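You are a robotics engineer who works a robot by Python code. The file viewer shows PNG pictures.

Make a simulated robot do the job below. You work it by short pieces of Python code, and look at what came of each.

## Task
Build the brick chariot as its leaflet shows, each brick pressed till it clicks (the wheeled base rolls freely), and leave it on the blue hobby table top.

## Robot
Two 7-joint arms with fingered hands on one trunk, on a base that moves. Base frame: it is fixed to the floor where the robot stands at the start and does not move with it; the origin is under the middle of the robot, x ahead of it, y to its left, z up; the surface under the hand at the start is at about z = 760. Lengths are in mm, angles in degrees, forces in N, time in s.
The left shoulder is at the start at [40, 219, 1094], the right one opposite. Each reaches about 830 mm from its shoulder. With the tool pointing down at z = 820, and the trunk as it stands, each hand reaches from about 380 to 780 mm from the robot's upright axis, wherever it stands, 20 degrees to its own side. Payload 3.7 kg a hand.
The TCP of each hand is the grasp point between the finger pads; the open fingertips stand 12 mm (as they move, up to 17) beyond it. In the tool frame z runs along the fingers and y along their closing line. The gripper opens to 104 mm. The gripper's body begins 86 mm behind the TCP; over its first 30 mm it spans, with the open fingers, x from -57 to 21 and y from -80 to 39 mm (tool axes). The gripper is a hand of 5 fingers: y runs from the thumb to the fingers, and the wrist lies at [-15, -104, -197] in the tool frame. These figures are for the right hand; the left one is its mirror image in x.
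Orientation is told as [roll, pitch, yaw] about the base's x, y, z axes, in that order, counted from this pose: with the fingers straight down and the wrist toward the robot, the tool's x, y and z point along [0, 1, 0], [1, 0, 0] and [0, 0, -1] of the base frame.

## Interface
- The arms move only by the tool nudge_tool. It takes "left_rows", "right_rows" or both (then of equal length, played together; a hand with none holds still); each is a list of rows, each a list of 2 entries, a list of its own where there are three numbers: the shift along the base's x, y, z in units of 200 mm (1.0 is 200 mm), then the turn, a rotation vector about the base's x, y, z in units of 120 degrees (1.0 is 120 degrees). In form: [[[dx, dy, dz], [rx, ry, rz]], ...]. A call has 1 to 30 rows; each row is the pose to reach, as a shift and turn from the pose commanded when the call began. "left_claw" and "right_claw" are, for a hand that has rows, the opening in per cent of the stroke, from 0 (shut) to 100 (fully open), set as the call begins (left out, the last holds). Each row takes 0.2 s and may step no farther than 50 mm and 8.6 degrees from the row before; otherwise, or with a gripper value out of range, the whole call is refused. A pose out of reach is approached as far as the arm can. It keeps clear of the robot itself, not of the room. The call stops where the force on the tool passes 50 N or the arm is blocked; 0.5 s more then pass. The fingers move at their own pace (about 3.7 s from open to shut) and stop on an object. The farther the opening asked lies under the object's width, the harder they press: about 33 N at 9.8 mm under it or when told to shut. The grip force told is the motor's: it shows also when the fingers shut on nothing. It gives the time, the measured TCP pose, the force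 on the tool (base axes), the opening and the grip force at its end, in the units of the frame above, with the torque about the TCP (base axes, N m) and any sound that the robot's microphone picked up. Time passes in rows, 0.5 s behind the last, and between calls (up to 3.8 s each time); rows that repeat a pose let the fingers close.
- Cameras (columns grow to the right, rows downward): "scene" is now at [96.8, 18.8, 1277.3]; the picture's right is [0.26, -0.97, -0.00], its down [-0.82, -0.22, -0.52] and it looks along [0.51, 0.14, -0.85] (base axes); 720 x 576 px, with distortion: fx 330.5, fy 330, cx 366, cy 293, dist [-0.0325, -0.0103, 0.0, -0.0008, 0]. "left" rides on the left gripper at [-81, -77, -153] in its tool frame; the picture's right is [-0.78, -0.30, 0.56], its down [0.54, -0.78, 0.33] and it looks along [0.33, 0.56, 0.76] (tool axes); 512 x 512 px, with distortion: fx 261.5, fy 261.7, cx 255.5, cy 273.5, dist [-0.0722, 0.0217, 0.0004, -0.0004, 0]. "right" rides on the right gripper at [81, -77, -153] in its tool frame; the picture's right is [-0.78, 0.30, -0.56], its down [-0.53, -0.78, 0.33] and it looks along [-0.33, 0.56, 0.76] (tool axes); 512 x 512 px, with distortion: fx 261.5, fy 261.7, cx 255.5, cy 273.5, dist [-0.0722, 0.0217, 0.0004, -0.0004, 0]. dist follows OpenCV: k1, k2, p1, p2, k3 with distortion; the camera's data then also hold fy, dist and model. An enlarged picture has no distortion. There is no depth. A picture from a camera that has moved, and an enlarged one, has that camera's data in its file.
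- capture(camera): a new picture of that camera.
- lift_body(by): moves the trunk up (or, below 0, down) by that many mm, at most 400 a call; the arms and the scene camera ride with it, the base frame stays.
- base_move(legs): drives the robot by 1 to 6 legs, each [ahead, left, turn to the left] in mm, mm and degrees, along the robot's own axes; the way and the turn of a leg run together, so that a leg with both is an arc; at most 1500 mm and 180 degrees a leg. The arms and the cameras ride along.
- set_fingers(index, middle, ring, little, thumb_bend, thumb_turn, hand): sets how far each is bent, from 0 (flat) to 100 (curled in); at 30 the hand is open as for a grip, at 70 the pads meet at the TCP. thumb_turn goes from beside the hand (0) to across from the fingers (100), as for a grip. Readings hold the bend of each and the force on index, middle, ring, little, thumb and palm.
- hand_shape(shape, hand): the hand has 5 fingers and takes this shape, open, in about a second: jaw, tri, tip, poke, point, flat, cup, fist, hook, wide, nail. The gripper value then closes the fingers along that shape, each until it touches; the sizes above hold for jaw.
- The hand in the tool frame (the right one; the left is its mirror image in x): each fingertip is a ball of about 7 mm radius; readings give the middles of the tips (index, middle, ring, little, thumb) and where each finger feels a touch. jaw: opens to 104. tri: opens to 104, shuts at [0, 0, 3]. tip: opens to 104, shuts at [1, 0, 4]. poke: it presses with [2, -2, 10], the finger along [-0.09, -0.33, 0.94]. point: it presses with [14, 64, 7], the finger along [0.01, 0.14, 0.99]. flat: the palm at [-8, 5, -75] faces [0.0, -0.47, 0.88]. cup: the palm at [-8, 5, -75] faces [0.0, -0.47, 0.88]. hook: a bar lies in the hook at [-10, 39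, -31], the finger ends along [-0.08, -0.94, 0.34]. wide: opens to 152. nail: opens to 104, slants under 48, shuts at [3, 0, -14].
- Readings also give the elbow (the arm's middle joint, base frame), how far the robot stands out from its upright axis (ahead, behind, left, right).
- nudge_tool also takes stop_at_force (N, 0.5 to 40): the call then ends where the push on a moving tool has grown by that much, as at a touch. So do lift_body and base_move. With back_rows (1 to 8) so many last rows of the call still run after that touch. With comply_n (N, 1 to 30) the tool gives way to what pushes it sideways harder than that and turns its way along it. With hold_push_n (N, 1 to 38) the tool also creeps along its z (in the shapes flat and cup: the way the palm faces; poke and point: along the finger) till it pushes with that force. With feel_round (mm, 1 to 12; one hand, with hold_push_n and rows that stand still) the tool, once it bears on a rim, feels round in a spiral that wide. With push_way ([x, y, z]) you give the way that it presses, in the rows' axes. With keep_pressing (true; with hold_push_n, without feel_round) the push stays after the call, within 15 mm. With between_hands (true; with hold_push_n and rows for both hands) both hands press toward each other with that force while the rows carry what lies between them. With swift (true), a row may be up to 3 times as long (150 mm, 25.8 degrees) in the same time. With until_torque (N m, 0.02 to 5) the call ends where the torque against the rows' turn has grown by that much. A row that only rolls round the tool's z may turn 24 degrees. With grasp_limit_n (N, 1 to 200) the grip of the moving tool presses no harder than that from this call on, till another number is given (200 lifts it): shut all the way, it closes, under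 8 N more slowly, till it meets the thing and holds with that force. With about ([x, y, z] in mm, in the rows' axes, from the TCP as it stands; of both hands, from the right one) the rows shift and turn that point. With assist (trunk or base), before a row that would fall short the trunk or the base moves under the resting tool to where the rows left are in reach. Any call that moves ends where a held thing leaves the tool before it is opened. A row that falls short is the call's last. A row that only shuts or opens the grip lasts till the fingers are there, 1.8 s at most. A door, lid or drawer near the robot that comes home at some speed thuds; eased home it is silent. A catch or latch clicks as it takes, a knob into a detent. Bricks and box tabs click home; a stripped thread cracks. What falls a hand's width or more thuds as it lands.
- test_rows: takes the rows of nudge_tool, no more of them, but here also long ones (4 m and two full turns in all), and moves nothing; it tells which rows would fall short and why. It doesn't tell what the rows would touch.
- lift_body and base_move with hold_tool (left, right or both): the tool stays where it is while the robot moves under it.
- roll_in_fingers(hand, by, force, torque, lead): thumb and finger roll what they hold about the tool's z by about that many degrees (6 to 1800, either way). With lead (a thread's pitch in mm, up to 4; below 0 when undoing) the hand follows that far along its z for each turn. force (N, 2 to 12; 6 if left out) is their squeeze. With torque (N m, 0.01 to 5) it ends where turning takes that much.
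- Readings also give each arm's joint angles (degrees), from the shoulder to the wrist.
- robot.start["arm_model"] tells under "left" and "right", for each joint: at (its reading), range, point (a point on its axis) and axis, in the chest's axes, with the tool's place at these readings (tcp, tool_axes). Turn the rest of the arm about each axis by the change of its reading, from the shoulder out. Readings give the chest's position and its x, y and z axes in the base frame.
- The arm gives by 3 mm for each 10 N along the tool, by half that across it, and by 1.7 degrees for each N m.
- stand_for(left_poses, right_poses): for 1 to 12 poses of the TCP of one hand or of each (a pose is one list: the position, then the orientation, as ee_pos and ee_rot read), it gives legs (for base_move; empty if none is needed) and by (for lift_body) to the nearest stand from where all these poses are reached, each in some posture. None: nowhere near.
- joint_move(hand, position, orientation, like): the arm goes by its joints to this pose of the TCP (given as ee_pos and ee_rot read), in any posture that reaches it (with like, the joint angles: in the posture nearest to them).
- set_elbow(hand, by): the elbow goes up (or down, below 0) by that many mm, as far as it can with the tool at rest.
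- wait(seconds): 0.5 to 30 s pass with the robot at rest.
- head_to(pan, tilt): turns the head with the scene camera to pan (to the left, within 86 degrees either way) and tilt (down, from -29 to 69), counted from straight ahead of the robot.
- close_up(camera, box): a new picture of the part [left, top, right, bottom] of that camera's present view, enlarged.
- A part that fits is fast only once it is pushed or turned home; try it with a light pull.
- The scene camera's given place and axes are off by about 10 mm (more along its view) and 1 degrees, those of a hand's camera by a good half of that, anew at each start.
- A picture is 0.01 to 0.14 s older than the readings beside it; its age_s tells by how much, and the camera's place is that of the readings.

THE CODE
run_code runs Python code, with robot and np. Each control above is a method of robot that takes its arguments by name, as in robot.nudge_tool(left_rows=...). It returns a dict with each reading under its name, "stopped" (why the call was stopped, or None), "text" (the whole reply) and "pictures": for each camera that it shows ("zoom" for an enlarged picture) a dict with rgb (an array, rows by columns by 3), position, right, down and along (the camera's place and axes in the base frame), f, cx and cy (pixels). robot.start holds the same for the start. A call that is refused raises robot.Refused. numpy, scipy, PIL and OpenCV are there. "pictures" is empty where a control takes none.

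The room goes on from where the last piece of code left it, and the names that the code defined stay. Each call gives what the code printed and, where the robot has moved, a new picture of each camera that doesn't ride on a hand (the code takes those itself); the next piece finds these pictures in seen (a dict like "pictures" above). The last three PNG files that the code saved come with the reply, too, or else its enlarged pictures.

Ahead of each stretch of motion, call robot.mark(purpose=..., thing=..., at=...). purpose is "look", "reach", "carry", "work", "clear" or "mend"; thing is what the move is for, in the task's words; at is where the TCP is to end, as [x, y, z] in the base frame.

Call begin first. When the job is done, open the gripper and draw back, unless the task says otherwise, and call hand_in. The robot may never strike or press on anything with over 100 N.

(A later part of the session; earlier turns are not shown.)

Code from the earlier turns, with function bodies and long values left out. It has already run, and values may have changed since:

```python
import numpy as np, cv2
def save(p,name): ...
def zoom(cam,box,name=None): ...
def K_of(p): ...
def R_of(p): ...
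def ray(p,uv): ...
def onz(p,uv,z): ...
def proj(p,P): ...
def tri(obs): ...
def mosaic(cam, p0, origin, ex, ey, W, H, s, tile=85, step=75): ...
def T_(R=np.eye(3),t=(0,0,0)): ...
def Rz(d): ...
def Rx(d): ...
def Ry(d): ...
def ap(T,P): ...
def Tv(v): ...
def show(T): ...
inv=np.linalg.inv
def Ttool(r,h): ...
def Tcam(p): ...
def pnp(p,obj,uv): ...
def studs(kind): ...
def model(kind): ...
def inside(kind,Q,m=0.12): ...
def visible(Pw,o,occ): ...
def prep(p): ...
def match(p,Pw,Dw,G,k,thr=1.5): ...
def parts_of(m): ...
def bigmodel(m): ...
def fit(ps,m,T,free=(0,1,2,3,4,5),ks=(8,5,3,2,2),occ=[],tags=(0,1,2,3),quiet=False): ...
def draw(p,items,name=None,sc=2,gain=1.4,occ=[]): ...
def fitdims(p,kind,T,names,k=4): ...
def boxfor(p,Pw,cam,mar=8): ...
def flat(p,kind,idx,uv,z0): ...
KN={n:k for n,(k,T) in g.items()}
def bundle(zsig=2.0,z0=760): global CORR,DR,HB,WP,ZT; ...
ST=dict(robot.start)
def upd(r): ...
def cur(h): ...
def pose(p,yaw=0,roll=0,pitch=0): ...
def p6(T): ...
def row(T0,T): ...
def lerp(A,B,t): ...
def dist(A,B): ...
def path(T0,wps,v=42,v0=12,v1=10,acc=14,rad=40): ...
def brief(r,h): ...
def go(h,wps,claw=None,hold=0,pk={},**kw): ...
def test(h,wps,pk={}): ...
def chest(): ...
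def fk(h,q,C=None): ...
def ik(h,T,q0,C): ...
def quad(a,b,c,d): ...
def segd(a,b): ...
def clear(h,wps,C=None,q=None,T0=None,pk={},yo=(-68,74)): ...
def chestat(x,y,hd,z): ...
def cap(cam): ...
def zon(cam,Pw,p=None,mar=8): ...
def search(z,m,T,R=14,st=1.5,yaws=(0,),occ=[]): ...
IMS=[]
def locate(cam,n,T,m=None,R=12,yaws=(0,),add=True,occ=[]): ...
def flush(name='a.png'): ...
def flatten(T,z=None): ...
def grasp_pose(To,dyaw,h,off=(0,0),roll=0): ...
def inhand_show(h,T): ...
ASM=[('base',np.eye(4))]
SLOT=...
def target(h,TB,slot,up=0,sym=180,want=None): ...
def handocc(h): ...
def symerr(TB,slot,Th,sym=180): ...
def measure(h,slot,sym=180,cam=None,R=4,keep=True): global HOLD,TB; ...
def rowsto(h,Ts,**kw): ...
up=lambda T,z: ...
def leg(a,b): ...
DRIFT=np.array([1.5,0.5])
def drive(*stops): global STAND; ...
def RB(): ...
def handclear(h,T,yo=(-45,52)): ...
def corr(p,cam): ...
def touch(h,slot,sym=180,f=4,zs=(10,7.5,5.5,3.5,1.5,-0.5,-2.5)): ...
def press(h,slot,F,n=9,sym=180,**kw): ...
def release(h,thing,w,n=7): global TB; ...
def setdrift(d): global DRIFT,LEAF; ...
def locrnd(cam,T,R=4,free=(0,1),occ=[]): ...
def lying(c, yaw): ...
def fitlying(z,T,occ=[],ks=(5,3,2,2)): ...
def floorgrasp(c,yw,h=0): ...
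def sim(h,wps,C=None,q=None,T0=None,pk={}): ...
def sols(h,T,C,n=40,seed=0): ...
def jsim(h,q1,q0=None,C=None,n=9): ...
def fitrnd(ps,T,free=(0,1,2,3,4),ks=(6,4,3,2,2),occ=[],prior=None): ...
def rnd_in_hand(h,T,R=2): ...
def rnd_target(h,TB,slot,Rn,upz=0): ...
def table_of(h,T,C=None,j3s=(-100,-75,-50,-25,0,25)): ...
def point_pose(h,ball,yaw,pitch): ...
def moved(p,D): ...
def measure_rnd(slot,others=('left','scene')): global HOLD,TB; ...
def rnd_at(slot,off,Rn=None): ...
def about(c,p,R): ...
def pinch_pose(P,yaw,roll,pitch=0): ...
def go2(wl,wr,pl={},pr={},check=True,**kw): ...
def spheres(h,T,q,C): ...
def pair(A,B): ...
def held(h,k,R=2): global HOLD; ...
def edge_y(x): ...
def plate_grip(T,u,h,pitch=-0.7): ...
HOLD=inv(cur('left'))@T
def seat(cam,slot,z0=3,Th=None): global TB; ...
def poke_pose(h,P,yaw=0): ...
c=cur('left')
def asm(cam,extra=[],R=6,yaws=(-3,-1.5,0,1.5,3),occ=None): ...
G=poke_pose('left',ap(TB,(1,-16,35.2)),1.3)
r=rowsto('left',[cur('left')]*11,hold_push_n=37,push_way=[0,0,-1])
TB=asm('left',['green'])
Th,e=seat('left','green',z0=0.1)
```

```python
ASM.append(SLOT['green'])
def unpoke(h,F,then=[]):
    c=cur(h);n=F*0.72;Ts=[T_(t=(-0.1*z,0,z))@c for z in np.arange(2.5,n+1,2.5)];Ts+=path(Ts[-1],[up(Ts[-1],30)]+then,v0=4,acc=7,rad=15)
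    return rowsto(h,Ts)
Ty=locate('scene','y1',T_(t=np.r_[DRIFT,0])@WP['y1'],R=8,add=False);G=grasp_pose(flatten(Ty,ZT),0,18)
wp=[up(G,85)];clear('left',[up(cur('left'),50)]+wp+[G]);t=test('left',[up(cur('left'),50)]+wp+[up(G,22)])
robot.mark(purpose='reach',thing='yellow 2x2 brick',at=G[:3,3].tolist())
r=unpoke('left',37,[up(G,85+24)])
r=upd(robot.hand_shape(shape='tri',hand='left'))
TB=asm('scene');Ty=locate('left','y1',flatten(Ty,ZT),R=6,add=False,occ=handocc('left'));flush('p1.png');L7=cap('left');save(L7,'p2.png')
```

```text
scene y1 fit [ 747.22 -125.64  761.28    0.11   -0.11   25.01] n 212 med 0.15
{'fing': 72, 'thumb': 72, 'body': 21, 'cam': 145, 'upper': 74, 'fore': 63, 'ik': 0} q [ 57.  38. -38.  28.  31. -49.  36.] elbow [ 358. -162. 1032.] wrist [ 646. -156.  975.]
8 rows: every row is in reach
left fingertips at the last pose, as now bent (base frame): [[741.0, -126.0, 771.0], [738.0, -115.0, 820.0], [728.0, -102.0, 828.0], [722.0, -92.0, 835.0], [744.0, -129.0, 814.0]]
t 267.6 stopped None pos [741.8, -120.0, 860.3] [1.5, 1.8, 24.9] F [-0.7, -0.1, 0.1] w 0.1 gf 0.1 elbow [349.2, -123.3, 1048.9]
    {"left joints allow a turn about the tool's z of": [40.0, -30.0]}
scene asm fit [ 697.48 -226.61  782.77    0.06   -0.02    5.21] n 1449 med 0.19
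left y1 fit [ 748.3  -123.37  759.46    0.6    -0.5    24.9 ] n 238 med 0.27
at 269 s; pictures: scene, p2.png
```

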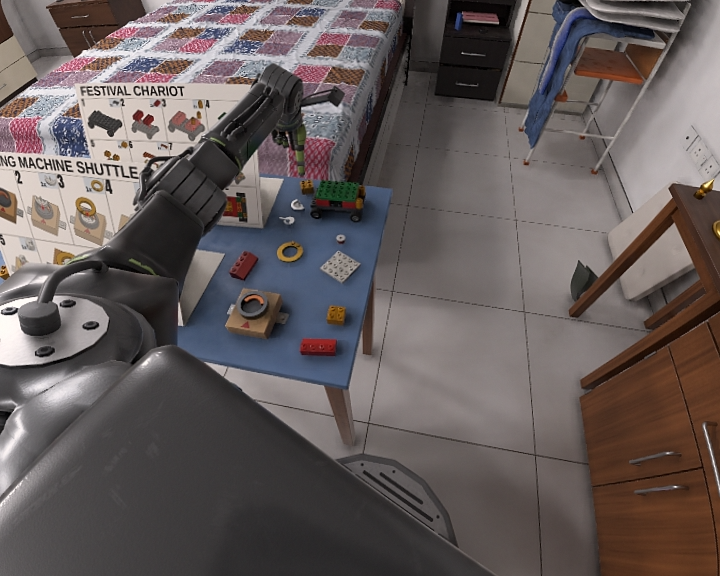

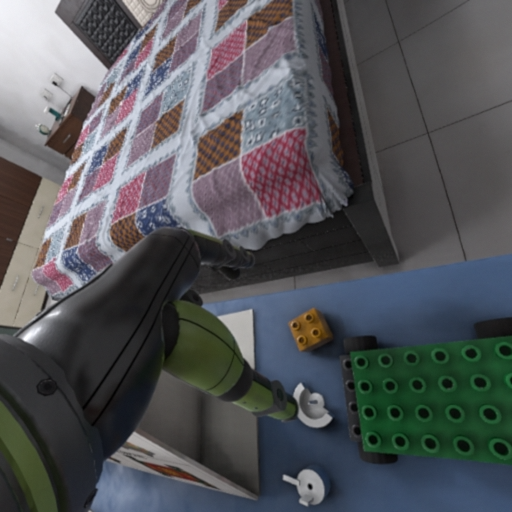

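```python
G=grasp_pose(Ty,0,18.3)
print('hook in tool',ap(inv(G),onz(L7,[(300,383),(304,388),(320,394)],772)),'wheel',ap(inv(G),onz(L7,[(344,340),(342,356)],785)))
def pick(h,k,T,dyaw,hgt=18.3,off=(0,0),claw=18,lim=22,nmin=110,tol=3):
    global HOLD
    T=locate(h,'part',T,m=k,R=4,add=False,occ=handocc(h));assert len(fit.M[0][2])>nmin
    G=grasp_pose(T,dyaw,hgt,off)
    r=go(h,[up(G,14),G],pk=dict(v=16,v0=8,v1=5,acc=6,rad=6))
    T=locate(h,'part',T,m=k,R=3,add=False,occ=handocc(h));e=(inv(grasp_pose(T,dyaw,hgt,off))@cur(h))[:3,3];print('tool off by',e)
    assert len(fit.M[0][2])>nmin and abs(e[0])<tol and abs(e[1])<3.5 and abs(e[2])<2.5
    r=go(h,[T_(t=(0,0,e[2]))@cur(h)] if abs(e[2])>0.9 else [],claw=claw,hold=3,grasp_limit_n=lim)
    HOLD=inv(cur(h))@T;held(h,k,R=3)
r=go('left',[up(G,32)],claw=44,pk=dict(v=7,v0=6,v1=5,acc=2));print(r['left_fingertips'])
```

```text
hook in tool [[ 30.71 -41.35   5.76]
 [ 28.71 -46.94   5.76]
 [ 15.95 -57.3    5.76]] wheel [[-29.57 -26.62  -7.24]
 [-21.64 -37.82  -7.24]]
t 270.7 stopped None pos [751.3, -125.4, 808.5] [-0.5, 0.0, 24.9] F [0.2, 0.3, -0.1] w 43.1 gf 0.1 elbow [356.0, -136.9, 1033.6]
    {"left joints allow a turn about the tool's z of": [30.0, -30.0]}
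[[-8.9, 28.7, 3.9], [9.0, 28.5, 4.0], [25.4, -7.6, -55.2], [36.2, -8.2, -61.4], [-0.3, -29.7, 2.8]]
at 271 s; pictures: scene
```

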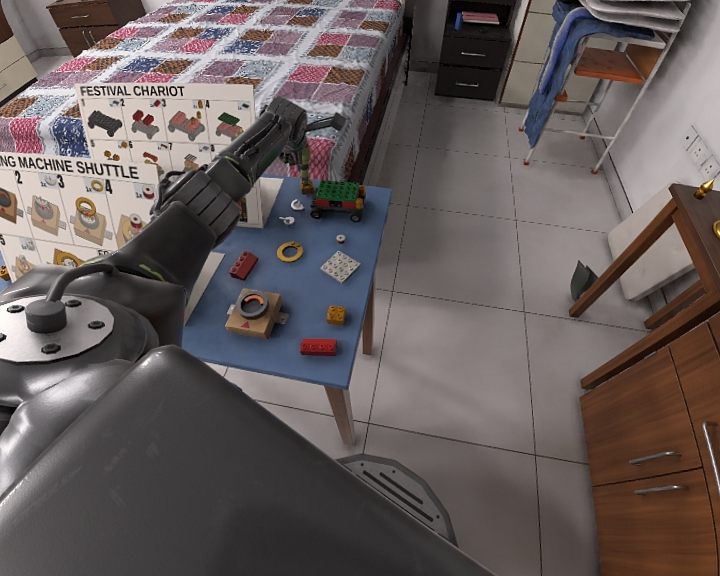

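```python
pick('left','yel',Ty,0);flush('p1.png')
TB=flatten(asm('left',R=4,yaws=(0,)));IMS.clear()
G=target('left',TB,'yb',up=15,sym=90,want=5);c=cur('left');print(p6(G))
robot.mark(purpose='carry',thing='yellow 2x2 brick',at=up(G,-15)[:3,3].tolist())
r=go('left',[up(c,85),up(G,16),G],pk=dict(v=26,v0=8,v1=6,acc=8,rad=18))
Tb,Th=measure('left','yb',sym=90);flush('p2.png')
```

```text
left part fit [ 749.25 -126.25  759.03    0.59   -0.16   24.98] n 208 med 0.44
t 271.9 stopped None pos [748.7, -125.5, 779.0] [0.2, 0.1, 24.9] F [-0.5, -0.3, 0.0] w 43.1 gf 0.1 elbow [355.0, -149.1, 1022.2]
    {"left joints allow a turn about the tool's z of": [30.0, -20.0]}
left part fit [ 749.54 -125.09  760.03    0.45   -0.12   24.84] n 217 med 0.34
tool off by [-0.02 -0.94 -0.67]
t 273.3 stopped None pos [749.0, -125.6, 779.0] [0.1, 0.1, 24.9] F [0.0, 0.0, -0.8] w 24.5 gf 22.0 elbow [355.0, -149.1, 1022.2]
    {'left_mean force': [0.22, 0.06, 0.02], 'left_touch': [[-8.0, 17.1, 4.2], [9.0, 16.2, 3.7], None, None, [0.8, -14.7, 2.6]], 'right_mean force': [-0.22, 0.01, 0.14], "left joints allow a turn about the tool's z of": [30.0, -20.0]}
left held fit [ 749.57 -125.06  760.67    1.02    0.28   26.16] n 180 med 0.44
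   in tool [  0.77   0.22 -18.33   0.92   0.18   1.26] [10.7, 10.2, 0.0, 0.1, 20.8, 0.1]
left asm fit [ 698.79 -226.75  783.1     0.04    0.01    5.19] n 689 med 0.24
[695.0542481139499, -194.86572362846744, 851.6303424647784, -0.9138824406687541, -0.19827397450055917, 3.9399634689159995]
t 275.8 stopped None pos [692.6, -195.6, 851.1] [-0.6, -0.3, 4.2] F [0.2, -0.8, -0.9] w 24.4 gf 21.6 elbow [312.9, -78.1, 1026.0]
    {'left_touch': [[-8.7, 17.3, 3.8], [9.4, 15.4, 3.9], None, None, [-0.6, -15.4, 2.9]], "left joints allow a turn about the tool's z of": [70.0, -90.0]}
left held fit [ 693.44 -195.75  832.98    0.34   -0.19    4.88] n 182 med 0.32
left asm fit [ 696.91 -226.77  782.18   -0.19   -0.      5.08] n 1173 med 0.30
  brick vs slot [-0.71 -0.95 15.7   0.53 -0.19 -0.2 ]  in tool [  0.73  -0.02 -18.12   0.95   0.1    0.68]
at 276 s; pictures: scene, p1.png, p2.png
```

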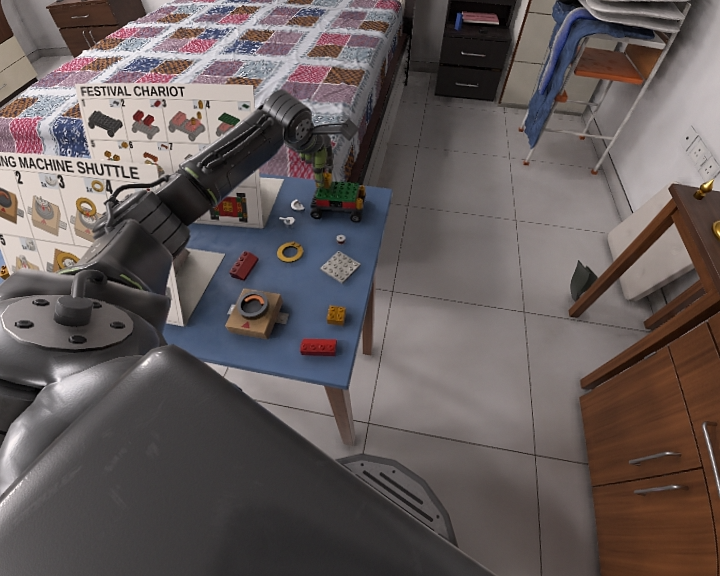

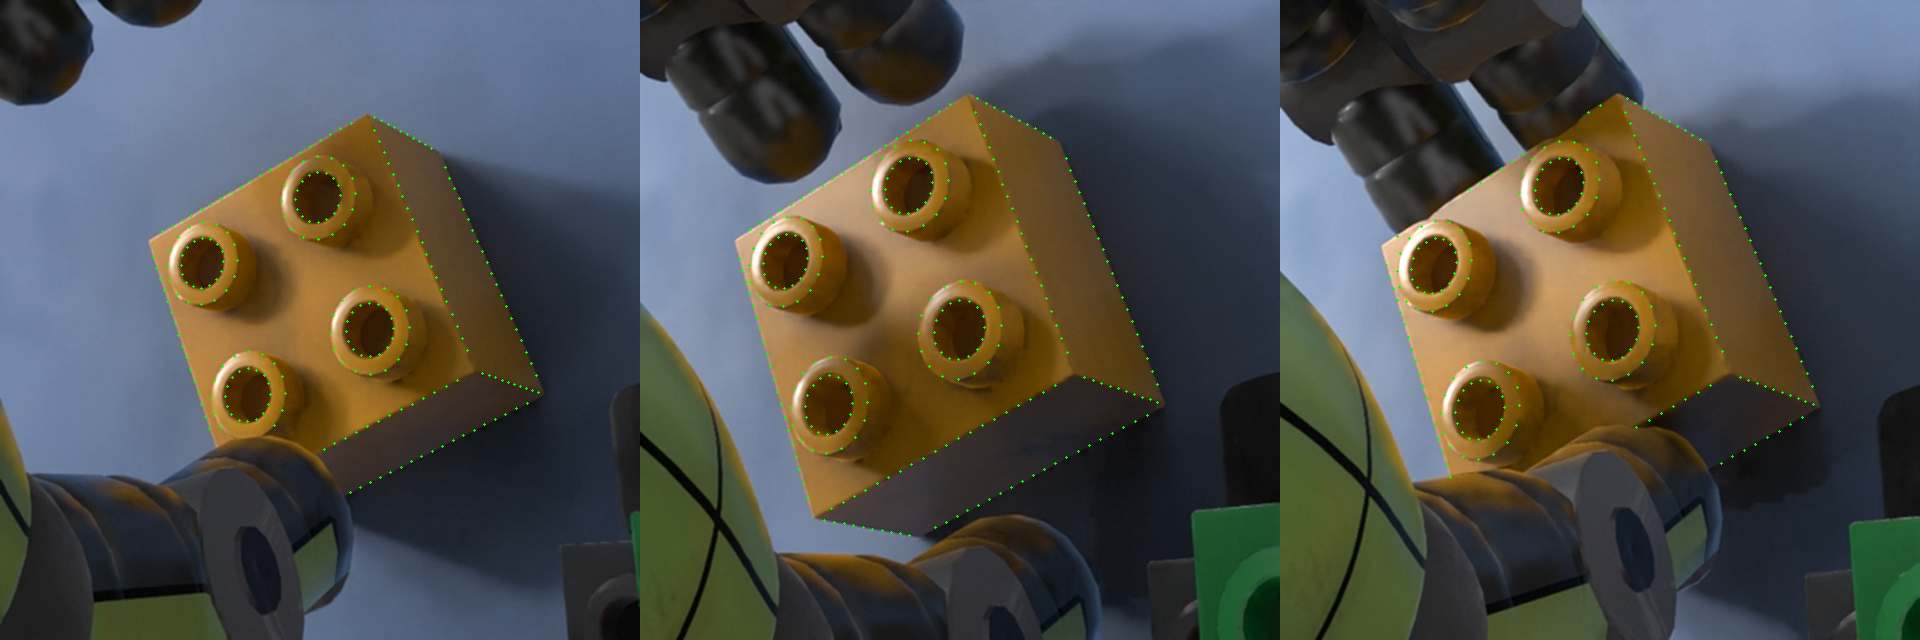

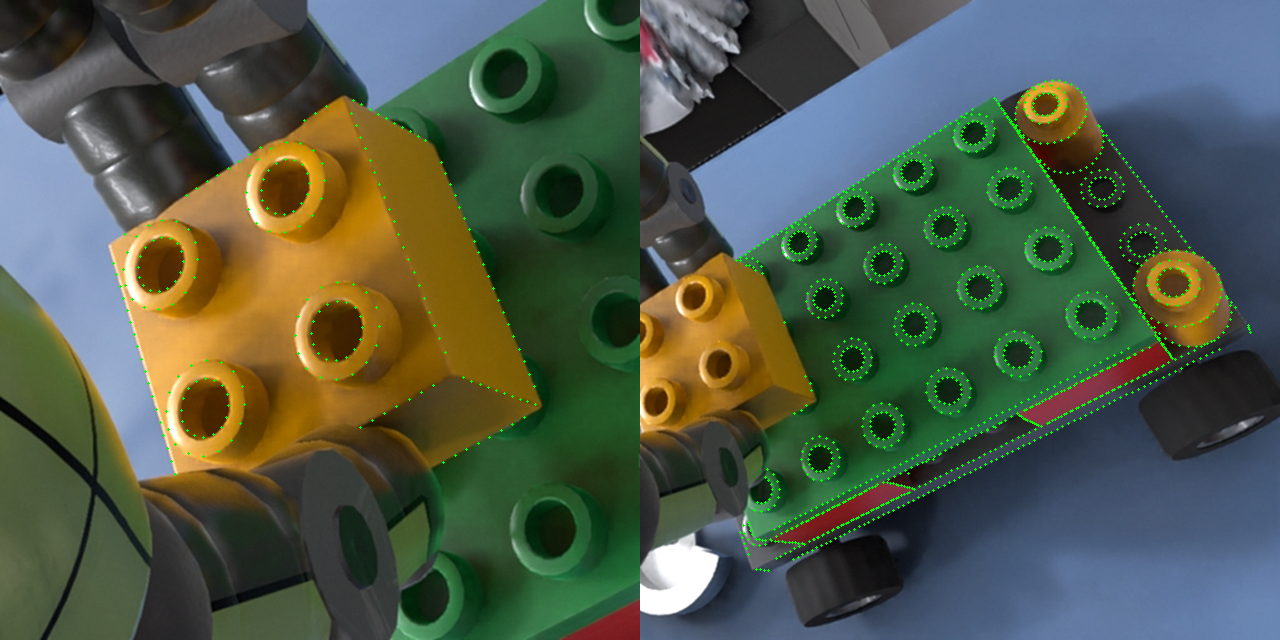

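```python
robot.mark(purpose='work',thing='yellow 2x2 brick',at=target('left',TB,'yb',sym=90)[:3,3].tolist())
e=touch('left','yb',sym=90);flush('p1.png')
if max(abs(e[:2]))<0.8 and e[2]<4.1: r,e=press('left','yb',20,n=8,sym=90);flush('p1.png')
```

```text
t 277.6 stopped stopped in row 6 (left hand): the force on the tool changed by as much as was asked; the commanded pose now lies on the row's line, as far along as the tool got pos [695.9, -193.9, 839.6] [-1.2, -0.2, 4.1] F [0.0, -0.3, 1.8] w 24.4 gf 21.6 elbow [315.3, -75.6, 1020.4]
    {'left_touch': [[-9.6, 15.7, 4.7], [8.7, 15.8, 4.0], None, None, [0.1, -14.5, 3.4]], "left joints allow a turn about the tool's z of": [60.0, -80.0], 'stopped in row 6 (left hand)': "the force on the tool changed by as much as was asked; the commanded pose now lies on the row's line, as far along as the tool got"}
left held fit [ 696.71 -193.85  821.55    0.31   -0.04    4.02] n 190 med 0.37
left asm fit [ 698.79 -226.55  782.12   -0.25    0.02    4.98] n 1139 med 0.32
  brick vs slot [ 0.74  0.59  4.38  0.56 -0.05 -0.95]  in tool [  0.75   0.37 -18.05   1.51   0.16  -0.07]
at 278 s; pictures: scene, p1.png
```

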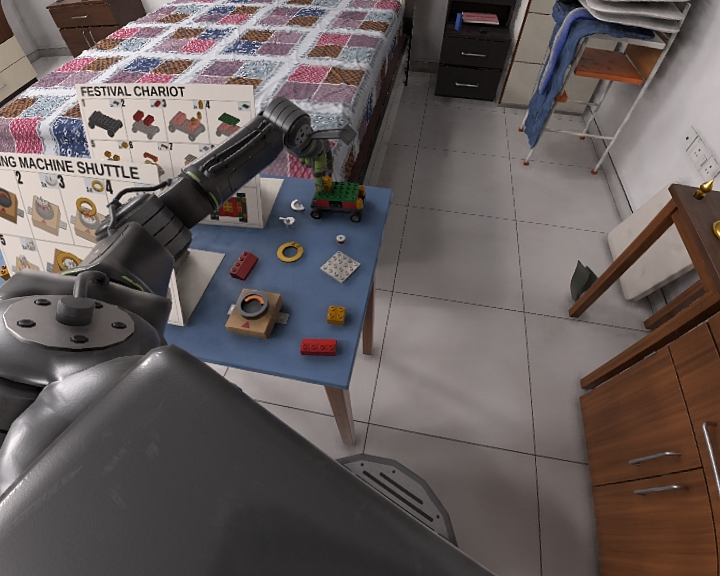

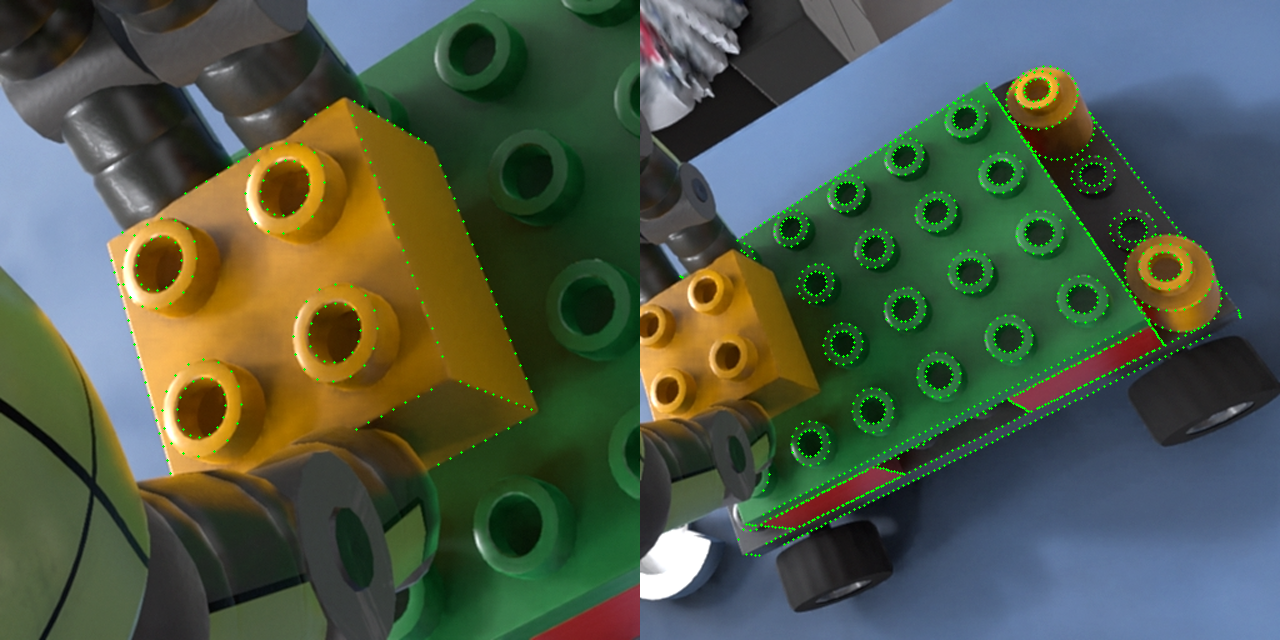

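```python
import inspect
print(p6(cur('left')), p6(cur('right')))
```

```text
[695.9, -193.9, 839.6, -1.2000000000000004, -0.2000000000000003, 4.1] [332.5, -818.3, 1095.3, -0.2999999999999988, 0.09999999999999377, -20.699999999999996]
at 278 s; pictures: none, as the robot has not moved
```

```python
IMS.clear()
Tb,Th=measure('left','yb',sym=90,R=3)
flush('a.png')
print(ST['left_force'])
```

```text
left held fit [ 696.64 -193.91  821.64    0.28    0.02    4.09] n 189 med 0.38
left asm fit [ 698.8  -226.56  782.12   -0.28    0.02    4.97] n 1135 med 0.32
  brick vs slot [ 0.67  0.53  4.48  0.55  0.   -0.89]  in tool [  0.68   0.32 -17.96   1.48   0.22  -0.01]
[0.0, -0.3, 1.8]
at 278 s; pictures: a.png
```

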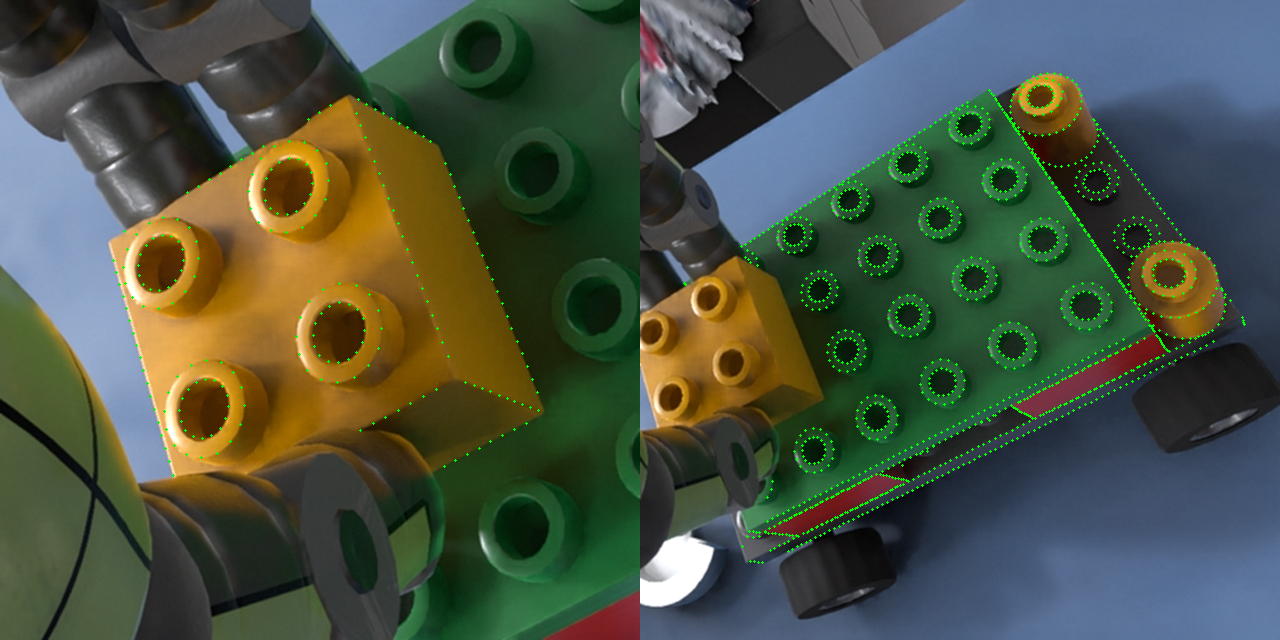

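```python
G=target('left',TB,'yb',sym=90)
robot.mark(purpose='work',thing='yellow 2x2 brick',at=G[:3,3].tolist())
e=touch('left','yb',sym=90,zs=(4.6,3.3,2,0.5,-1));print(e);flush()
```

```text
t 279.3 stopped stopped in row 5 (left hand): the force on the tool changed by as much as was asked; the commanded pose now lies on the row's line, as far along as the tool got pos [692.5, -194.2, 838.8] [-1.8, -0.4, 5.2] F [0.3, -1.0, 0.2] w 24.3 gf 21.0 elbow [309.8, -77.3, 1019.2]
    {'left_touch': [[-8.6, 15.9, 3.9], [8.6, 16.0, 4.4], None, None, [-0.2, -15.9, 2.7]], "left joints allow a turn about the tool's z of": [60.0, -80.0], 'stopped in row 5 (left hand)': "the force on the tool changed by as much as was asked; the commanded pose now lies on the row's line, as far along as the tool got"}
left held fit [ 693.37 -194.29  820.84   -0.36   -0.43    5.09] n 190 med 0.37
left asm fit [ 696.27 -226.38  782.34   -0.3    -0.01    5.01] n 1127 med 0.34
  brick vs slot [-0.08  0.03  3.47 -0.06 -0.43  0.07]  in tool [  0.73   0.4  -17.96   1.44  -0.03  -0.11]
[-0.08  0.03  3.47 -0.06 -0.43  0.07]
at 279 s; pictures: scene, a.png
```

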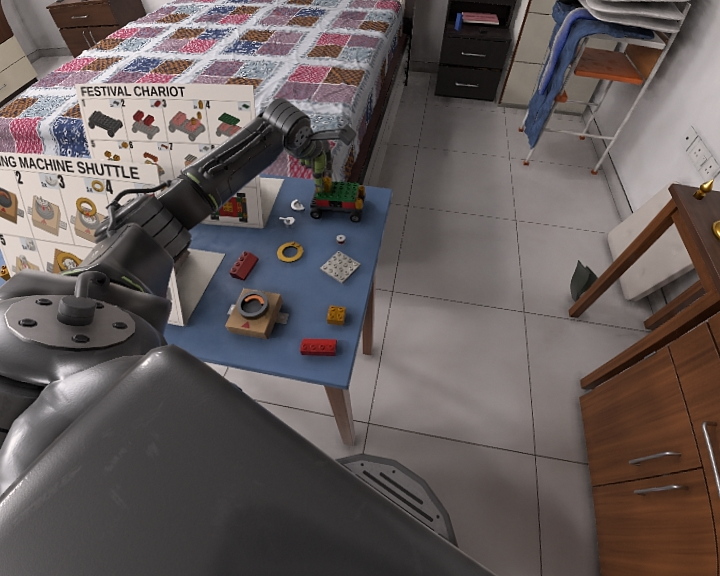

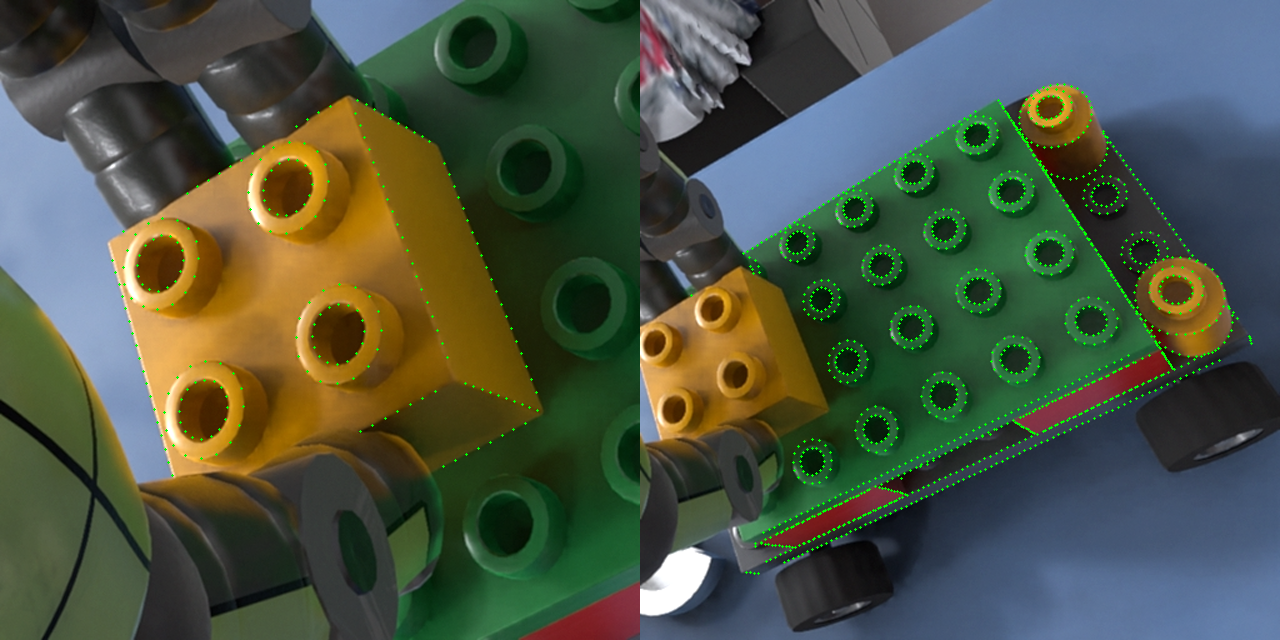

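```python
r,e=press('left','yb',20,n=8,sym=90);print(e,r.get('heard'));flush()
```

```text
t 281.0 stopped None pos [694.2, -195.0, 834.4] [-2.1, -0.8, 5.3] F [0.2, -1.2, 19.2] w 24.8 gf 21.8 elbow [311.1, -83.5, 1013.9]
    {'left_mean force': [-0.1, -0.2, 13.5], 'left_touch': [[-8.0, 16.7, 4.5], [8.5, 15.9, 3.5], None, None, [0.3, -14.6, 2.8]], 'right_mean force': [-0.11, 0.06, 0.05], "left joints allow a turn about the tool's z of": [60.0, -80.0], 'heard': 'click'}
[11.7, 11.7, 0.0, 0.1, 24.2, 0.0]
left held fit [ 694.83 -195.21  817.86    0.32   -0.13    5.  ] n 197 med 0.34
left asm fit [ 697.9  -227.13  782.37   -0.16   -0.15    5.06] n 1108 med 0.33
  brick vs slot [-0.15 -0.03  0.38  0.47  0.02 -0.06]  in tool [  0.38   0.34 -16.54   2.41   0.68  -0.28]
[-0.15 -0.03  0.38  0.47  0.02 -0.06] click
at 281 s; pictures: scene, a.png
```

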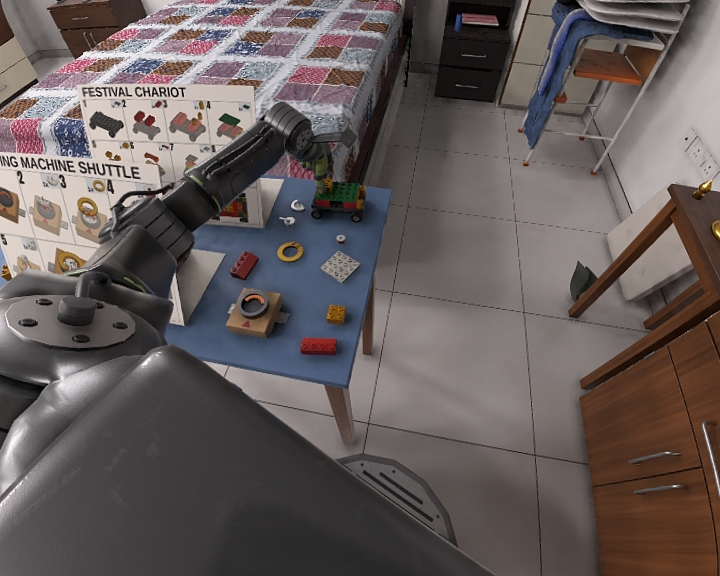

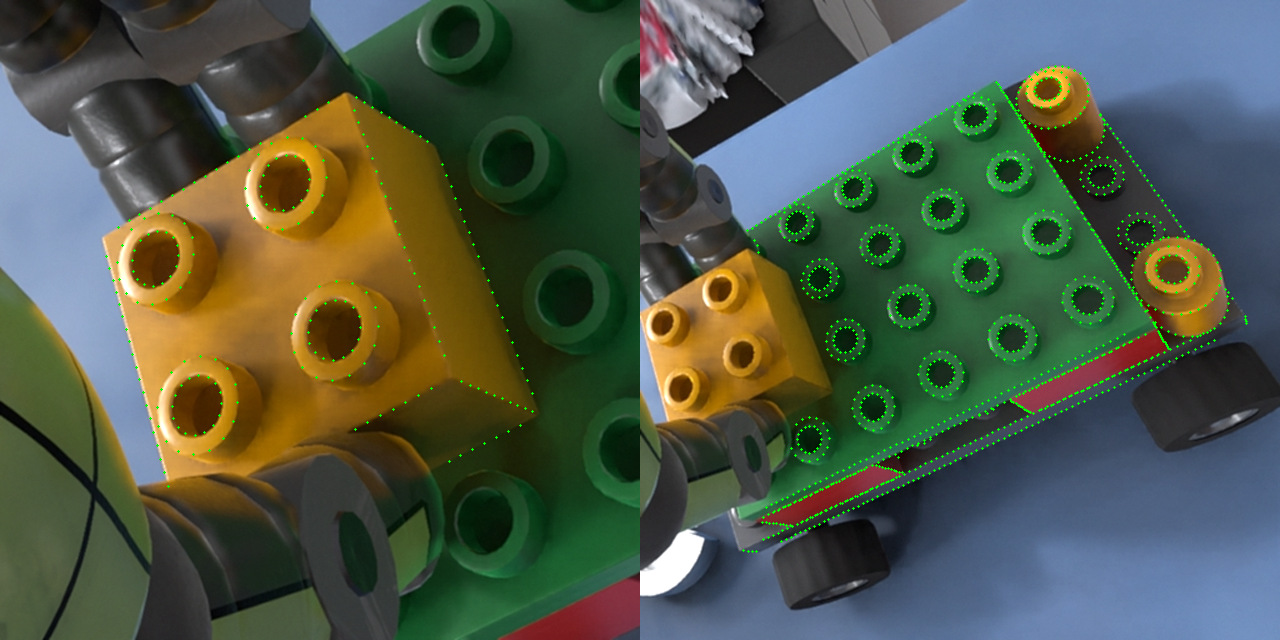

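```python
ASM.append(SLOT['yb'])
release('left','yellow 2x2 brick',43)
print(show(TB))
print({k:(show(v) if hasattr(v,'shape') else v) for k,v in WP.items()})
print(DRIFT)
flush()
```

```text
t 282.7 stopped None pos [693.1, -194.1, 836.5] [-1.8, 0.1, 5.3] F [0.8, 0.2, 0.3] w 24.5 gf 21.6 elbow [312.3, -80.8, 1013.9]
    {'left_mean force': [1.11, 0.1, 5.65], 'left_touch': [[-7.3, 16.0, 3.9], [8.1, 16.7, 4.0], None, None, [0.2, -14.7, 3.4]], 'right_mean force': [-0.02, -0.06, -0.08], "left joints allow a turn about the tool's z of": [60.0, -80.0]}
t 284.0 stopped None pos [693.2, -194.4, 836.2] [-1.9, 0.1, 5.3] F [-0.4, 0.3, 0.4] w 43.3 gf 0.0 elbow [312.3, -80.8, 1013.9]
    {'left_mean force': [0.13, 0.02, -0.01], 'right_mean force': [0.07, 0.0, -0.03], "left joints allow a turn about the tool's z of": [60.0, -80.0]}
left asm fit [ 696.55 -226.57  783.34   -0.26   -0.03    4.7 ] n 1340 med 0.33
[ 696.55 -226.57  783.34   -0.26   -0.03    4.7 ]
{'arch': array([587.58, 514.23, 760.  ,   0.  ,   0.  ,  48.43]), 'base': array([ 689.96, -237.61,  781.89,    0.  ,    0.  ,   -0.82]), 'green': array([701.84, 465.26, 760.  ,   0.  ,   0.  , -13.75]), 'redA': array([569.57, 410.53, 760.  ,   0.  ,   0.  ,  18.1 ]), 'redA2': array([524.43, 453.14, 760.  ,   0.  ,   0.  ,  17.71]), 'redB': array([417.49, 461.58, 760.  ,   0.  ,   0.  ,  22.33]), 'sl1': array([467.25, -76.69, 760.  ,   0.  ,   0.  ,  -6.29]), 'sl2': array([ 316.01, -292.08,  760.  ,    0.  ,    0.  ,  100.15]), 'white': array([ 511.7 , -282.8 ,  760.  ,    0.  ,    0.  ,  -25.28]), 'y1': array([ 750.05, -131.1 ,  760.  ,    0.  ,    0.  ,   24.2 ]), 'y2': array([ 385.94, -307.53,  760.  ,    0.  ,    0.  ,    4.5 ]), 'y3': array([342.52, 461.95, 760.  ,   0.  ,   0.  ,  39.46])}
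[-0.09  2.81]
at 284 s; pictures: scene, a.png
```

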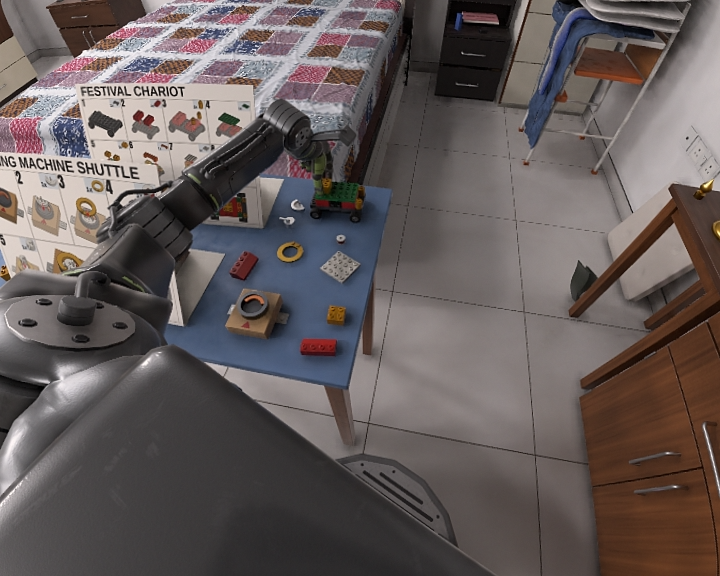

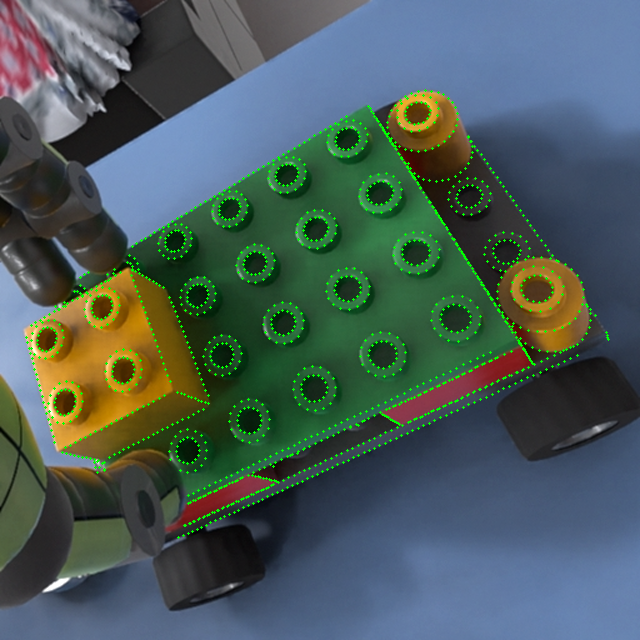

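```python
print(KN)
Y2=locate('scene','y2',T_(t=(*DRIFT,0))@WP['y2'],m='yel',R=9,yaws=(-4,0,4),add=False)
Y2=flatten(Y2,760);print(show(Y2))
G=grasp_pose(Y2,0,18.3)
c=cur('left')
wps=[up(c,55),pose((G[0,3]+30,G[1,3]+5,870),4),up(G,34)]
test('left',wps);clear('left',wps)
test('left',wps+[G]);sim('left',wps+[G])
flush()
```

```text
{'y1': 'yel', 'white': 'white', 'sl1': 'slope', 'y2': 'yel', 'sl2': 'slope', 'r1': 'rnd', 'y3': 'yel', 'r2': 'rnd', 'base': 'base', 'redA': 'red', 'redB': 'red', 'arch': 'arch', 'green': 'green', 'redA2': 'red'}
scene y2 fit [ 386.24 -306.2   760.53   -0.29   -0.04    5.13] n 233 med 0.22
[ 386.24 -306.2   760.      0.      0.      5.13]
12 rows: every row is in reach
left fingertips at the last pose, as now bent (base frame): [[416.0, -313.0, 807.0], [414.0, -296.0, 807.0], [377.0, -282.0, 868.0], [374.0, -271.0, 875.0], [356.0, -309.0, 808.0]]
{'fing': 111, 'thumb': 118, 'body': 73, 'cam': 208, 'upper': 69, 'fore': 59, 'ik': 0} q [ 10.  62. -40. 140.  14. -92.  85.] elbow [ 222.  -13. 1000.] wrist [ 281. -301. 1010.]
13 rows: every row is in reach
left fingertips at the last pose, as now bent (base frame): [[416.0, -313.0, 773.0], [414.0, -296.0, 773.0], [377.0, -282.0, 834.0], [374.0, -271.0, 841.0], [356.0, -309.0, 774.0]]
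left ik 0.0 elbow min [214. -78. 989.] max [ 316.   -5. 1042.] end [214. -15. 989.] wrist [ 281. -301.  976.] q [  7.  60. -43. 135.   9. -87.  86.]
at 284 s; pictures: scene, a.png
```

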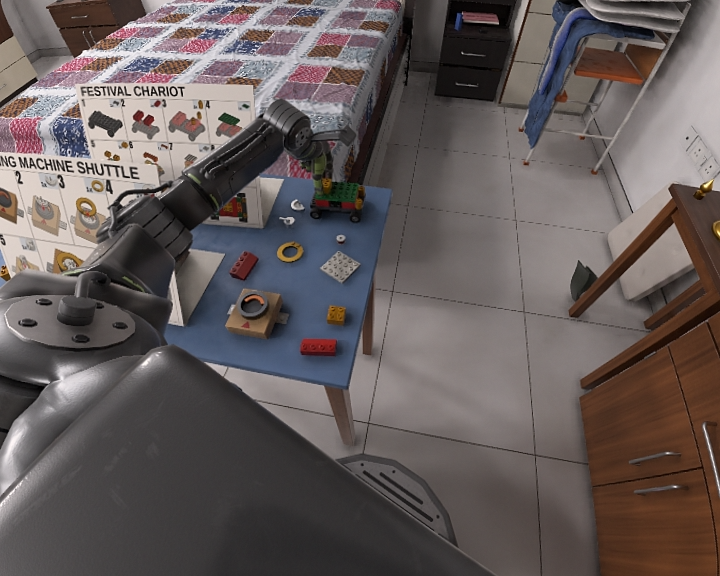

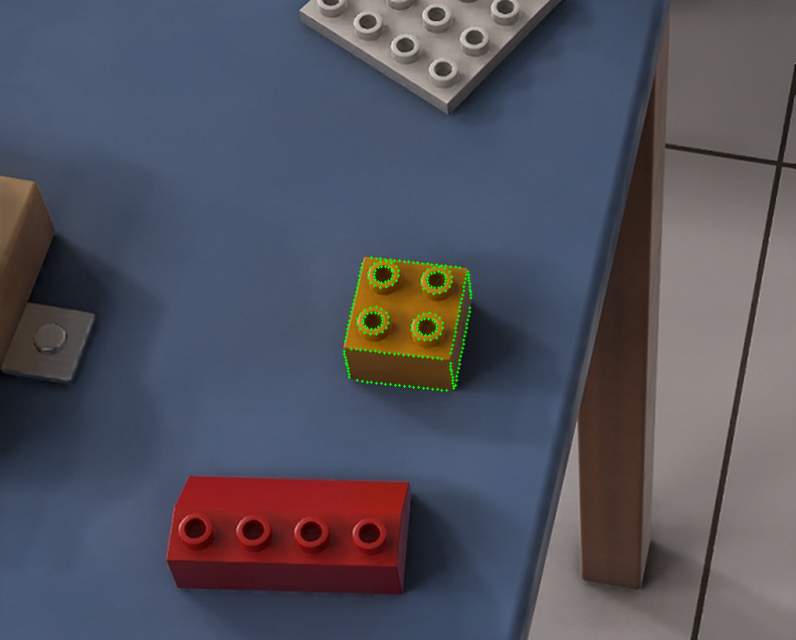

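```python
robot.mark(purpose='reach',thing='yellow 2x2 brick',at=G[:3,3].tolist())
wps=[up(c,55),pose((G[0,3]+12,G[1,3]+3,865),5),up(G,33)]
r=go('left',wps,pk=dict(v=45,v0=12,v1=10,acc=14,rad=30))
Y2h=locate('left','y2',Y2,m='yel',R=6,add=False,occ=handocc('left'));flush()
```

```text
t 287.0 stopped None pos [386.7, -305.5, 811.4] [0.0, 0.2, 4.8] F [1.1, 0.1, 0.1] w 43.1 gf 0.1 elbow [220.3, -12.2, 998.3]
    {"left joints allow a turn about the tool's z of": [60.0, -30.0]}
left y2 fit [ 386.45 -304.72  759.39    0.34   -0.06    4.91] n 218 med 0.36
at 287 s; pictures: scene, a.png
```

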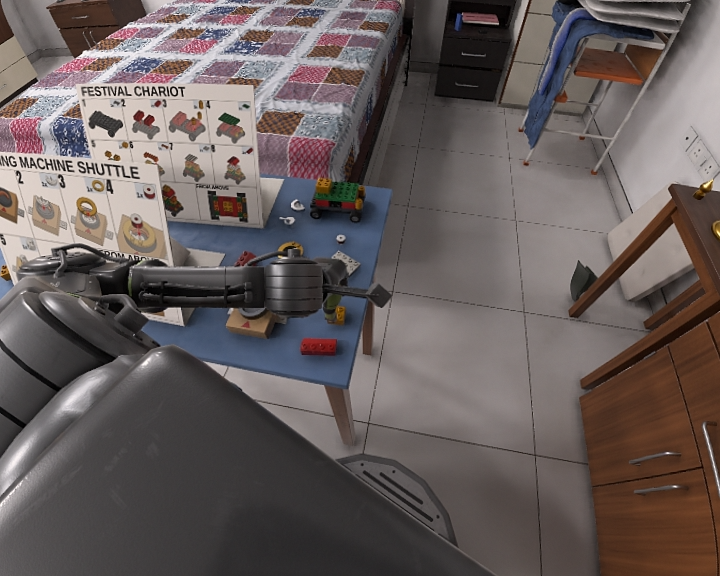

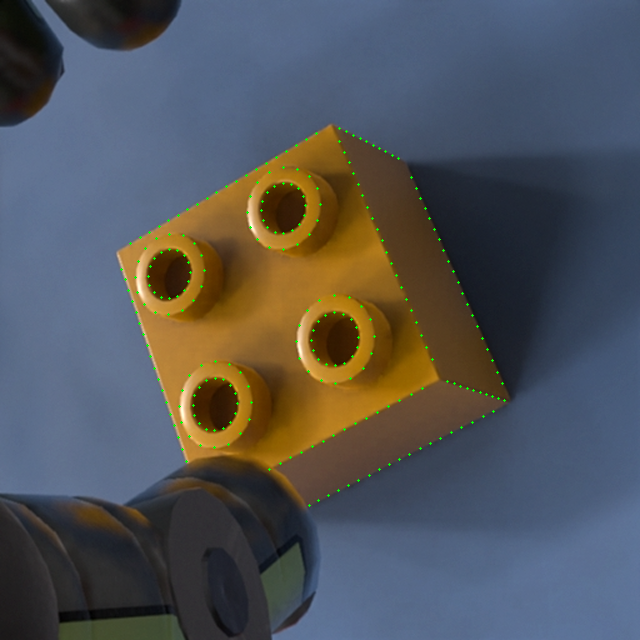

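```python
pick('left','yel',Y2h,0);flush()
```

```text
left part fit [ 386.6  -304.6   759.16    0.32   -0.14    4.88] n 218 med 0.36
t 288.0 stopped None pos [386.7, -304.9, 777.1] [0.2, -0.3, 5.4] F [-0.5, -0.1, 0.6] w 43.1 gf 0.0 elbow [209.1, -15.4, 989.0]
    {"left joints allow a turn about the tool's z of": [60.0, -30.0]}
left part fit [ 386.42 -305.12  759.86    0.29   -0.29    5.1 ] n 222 med 0.36
tool off by [0.2  0.3  1.06]
t 289.3 stopped None pos [386.2, -304.5, 777.6] [0.1, -0.3, 5.3] F [0.5, 0.9, -0.3] w 27.1 gf 22.5 elbow [209.8, -15.3, 991.2]
    {'left_mean force': [0.12, -0.22, -0.14], 'left_touch': [[-8.2, 16.3, 4.0], [9.4, 16.3, 2.4], None, None, [-0.6, -15.6, 3.1]], 'right_mean force': [0.07, 0.16, 0.11], "left joints allow a turn about the tool's z of": [60.0, -30.0]}
left held fit [ 386.57 -304.37  761.61    0.37    0.02    5.46] n 190 med 0.33
   in tool [  0.29   0.07 -15.99   0.27   0.32   0.15] [9.8, 9.2, 0.0, 0.0, 18.9, 0.0]
at 289 s; pictures: scene, a.png
```

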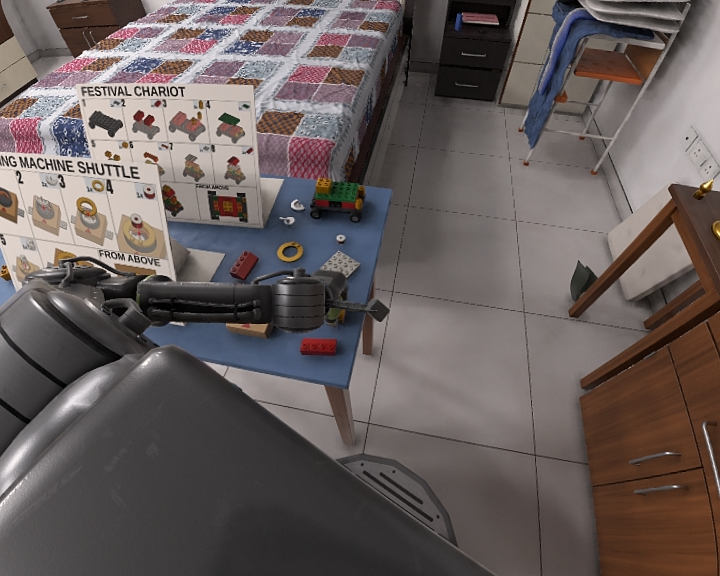

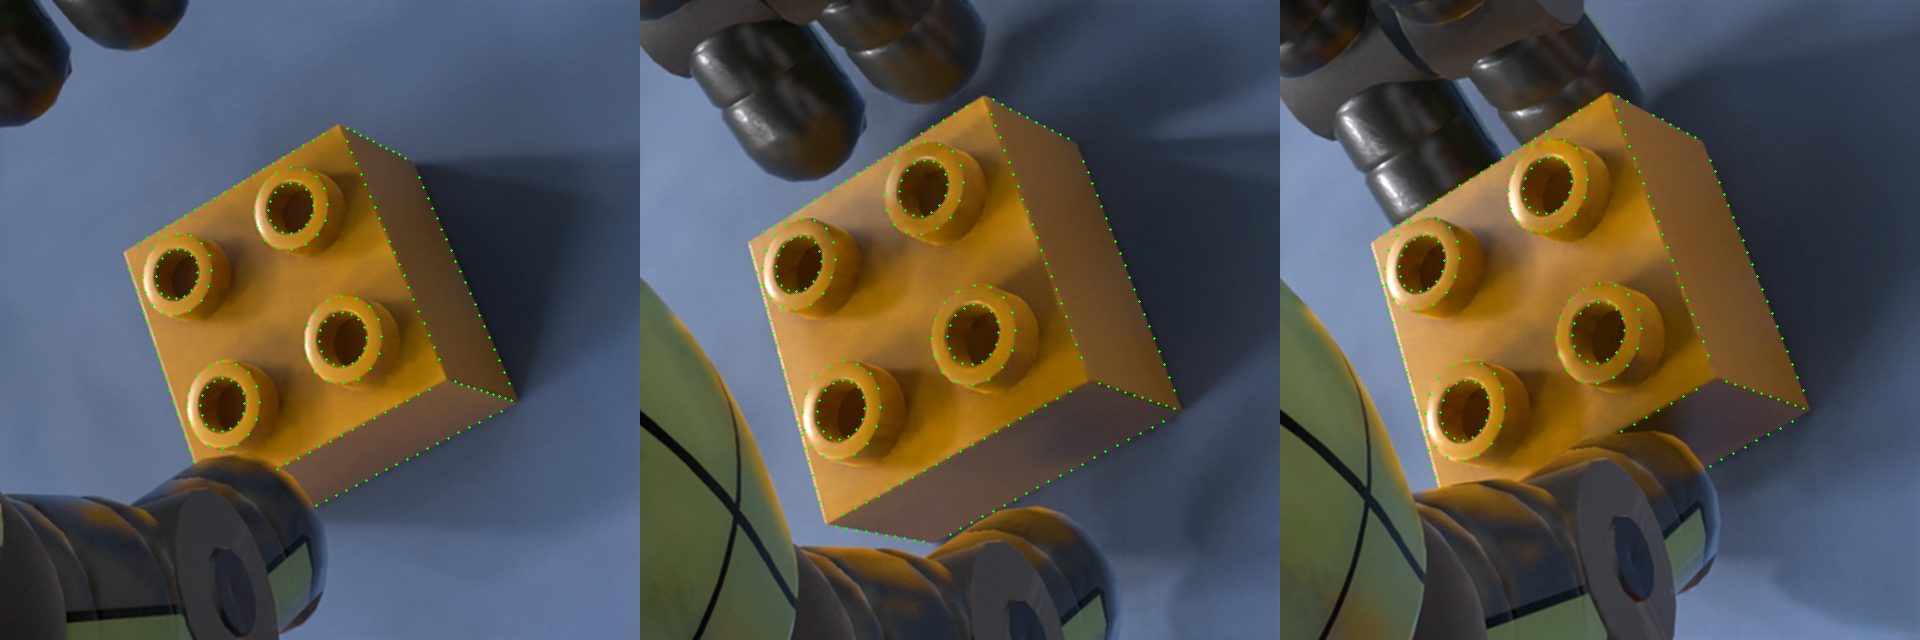

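```python
print(ST['left_fingertips'] if 'left_fingertips' in ST else [k for k in ST])
G=target('left',TB,'ya',sym=90)
c=cur('left')
wps=[up(c,45),T_(t=(-70,-10,50))@G,up(G,35),up(G,13)]
wps=[up(c,50),T_(t=(-10,-2,48))@G,up(G,14)]
r=test('left',wps);assert 'every row is in reach' in r['text']
robot.mark(purpose='carry',thing='yellow 2x2 brick',at=G[:3,3].tolist())
r=go('left',wps,pk=dict(v=42,v0=10,v1=8,acc=12,rad=30))
Tb,Th=measure('left','ya',sym=90,R=5);flush()
```

```text
[[-9.8, 20.2, 3.1], [9.1, 21.7, 2.9], [24.9, -7.2, -61.4], [35.7, -6.7, -66.5], [0.1, -19.4, 2.9]]
12 rows: every row is in reach
left fingertips at the last pose, as now bent (base frame): [[719.0, -267.0, 845.0], [719.0, -249.0, 846.0], [689.0, -234.0, 910.0], [688.0, -223.0, 915.0], [679.0, -261.0, 846.0]]
t 292.4 stopped None pos [700.3, -260.1, 849.3] [-0.8, -0.5, 4.2] F [0.2, -0.2, -0.6] w 26.4 gf 21.9 elbow [330.6, -113.5, 1010.0]
    {'left_touch': [[-8.7, 16.7, 3.6], [9.1, 15.8, 2.4], None, None, [0.0, -16.4, 3.3]], "left joints allow a turn about the tool's z of": [70.0, -80.0]}
left held fit [ 700.76 -259.89  833.01    0.15   -0.14    4.47] n 192 med 0.42
left asm fit [ 698.42 -226.88  783.07    0.09   -0.08    4.71] n 685 med 0.33
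  brick vs slot [-0.3  -1.01 14.8   0.06 -0.06 -0.25]  in tool [  0.33   0.4  -16.29   0.96   0.35   0.27]
at 292 s; pictures: scene, a.png
```

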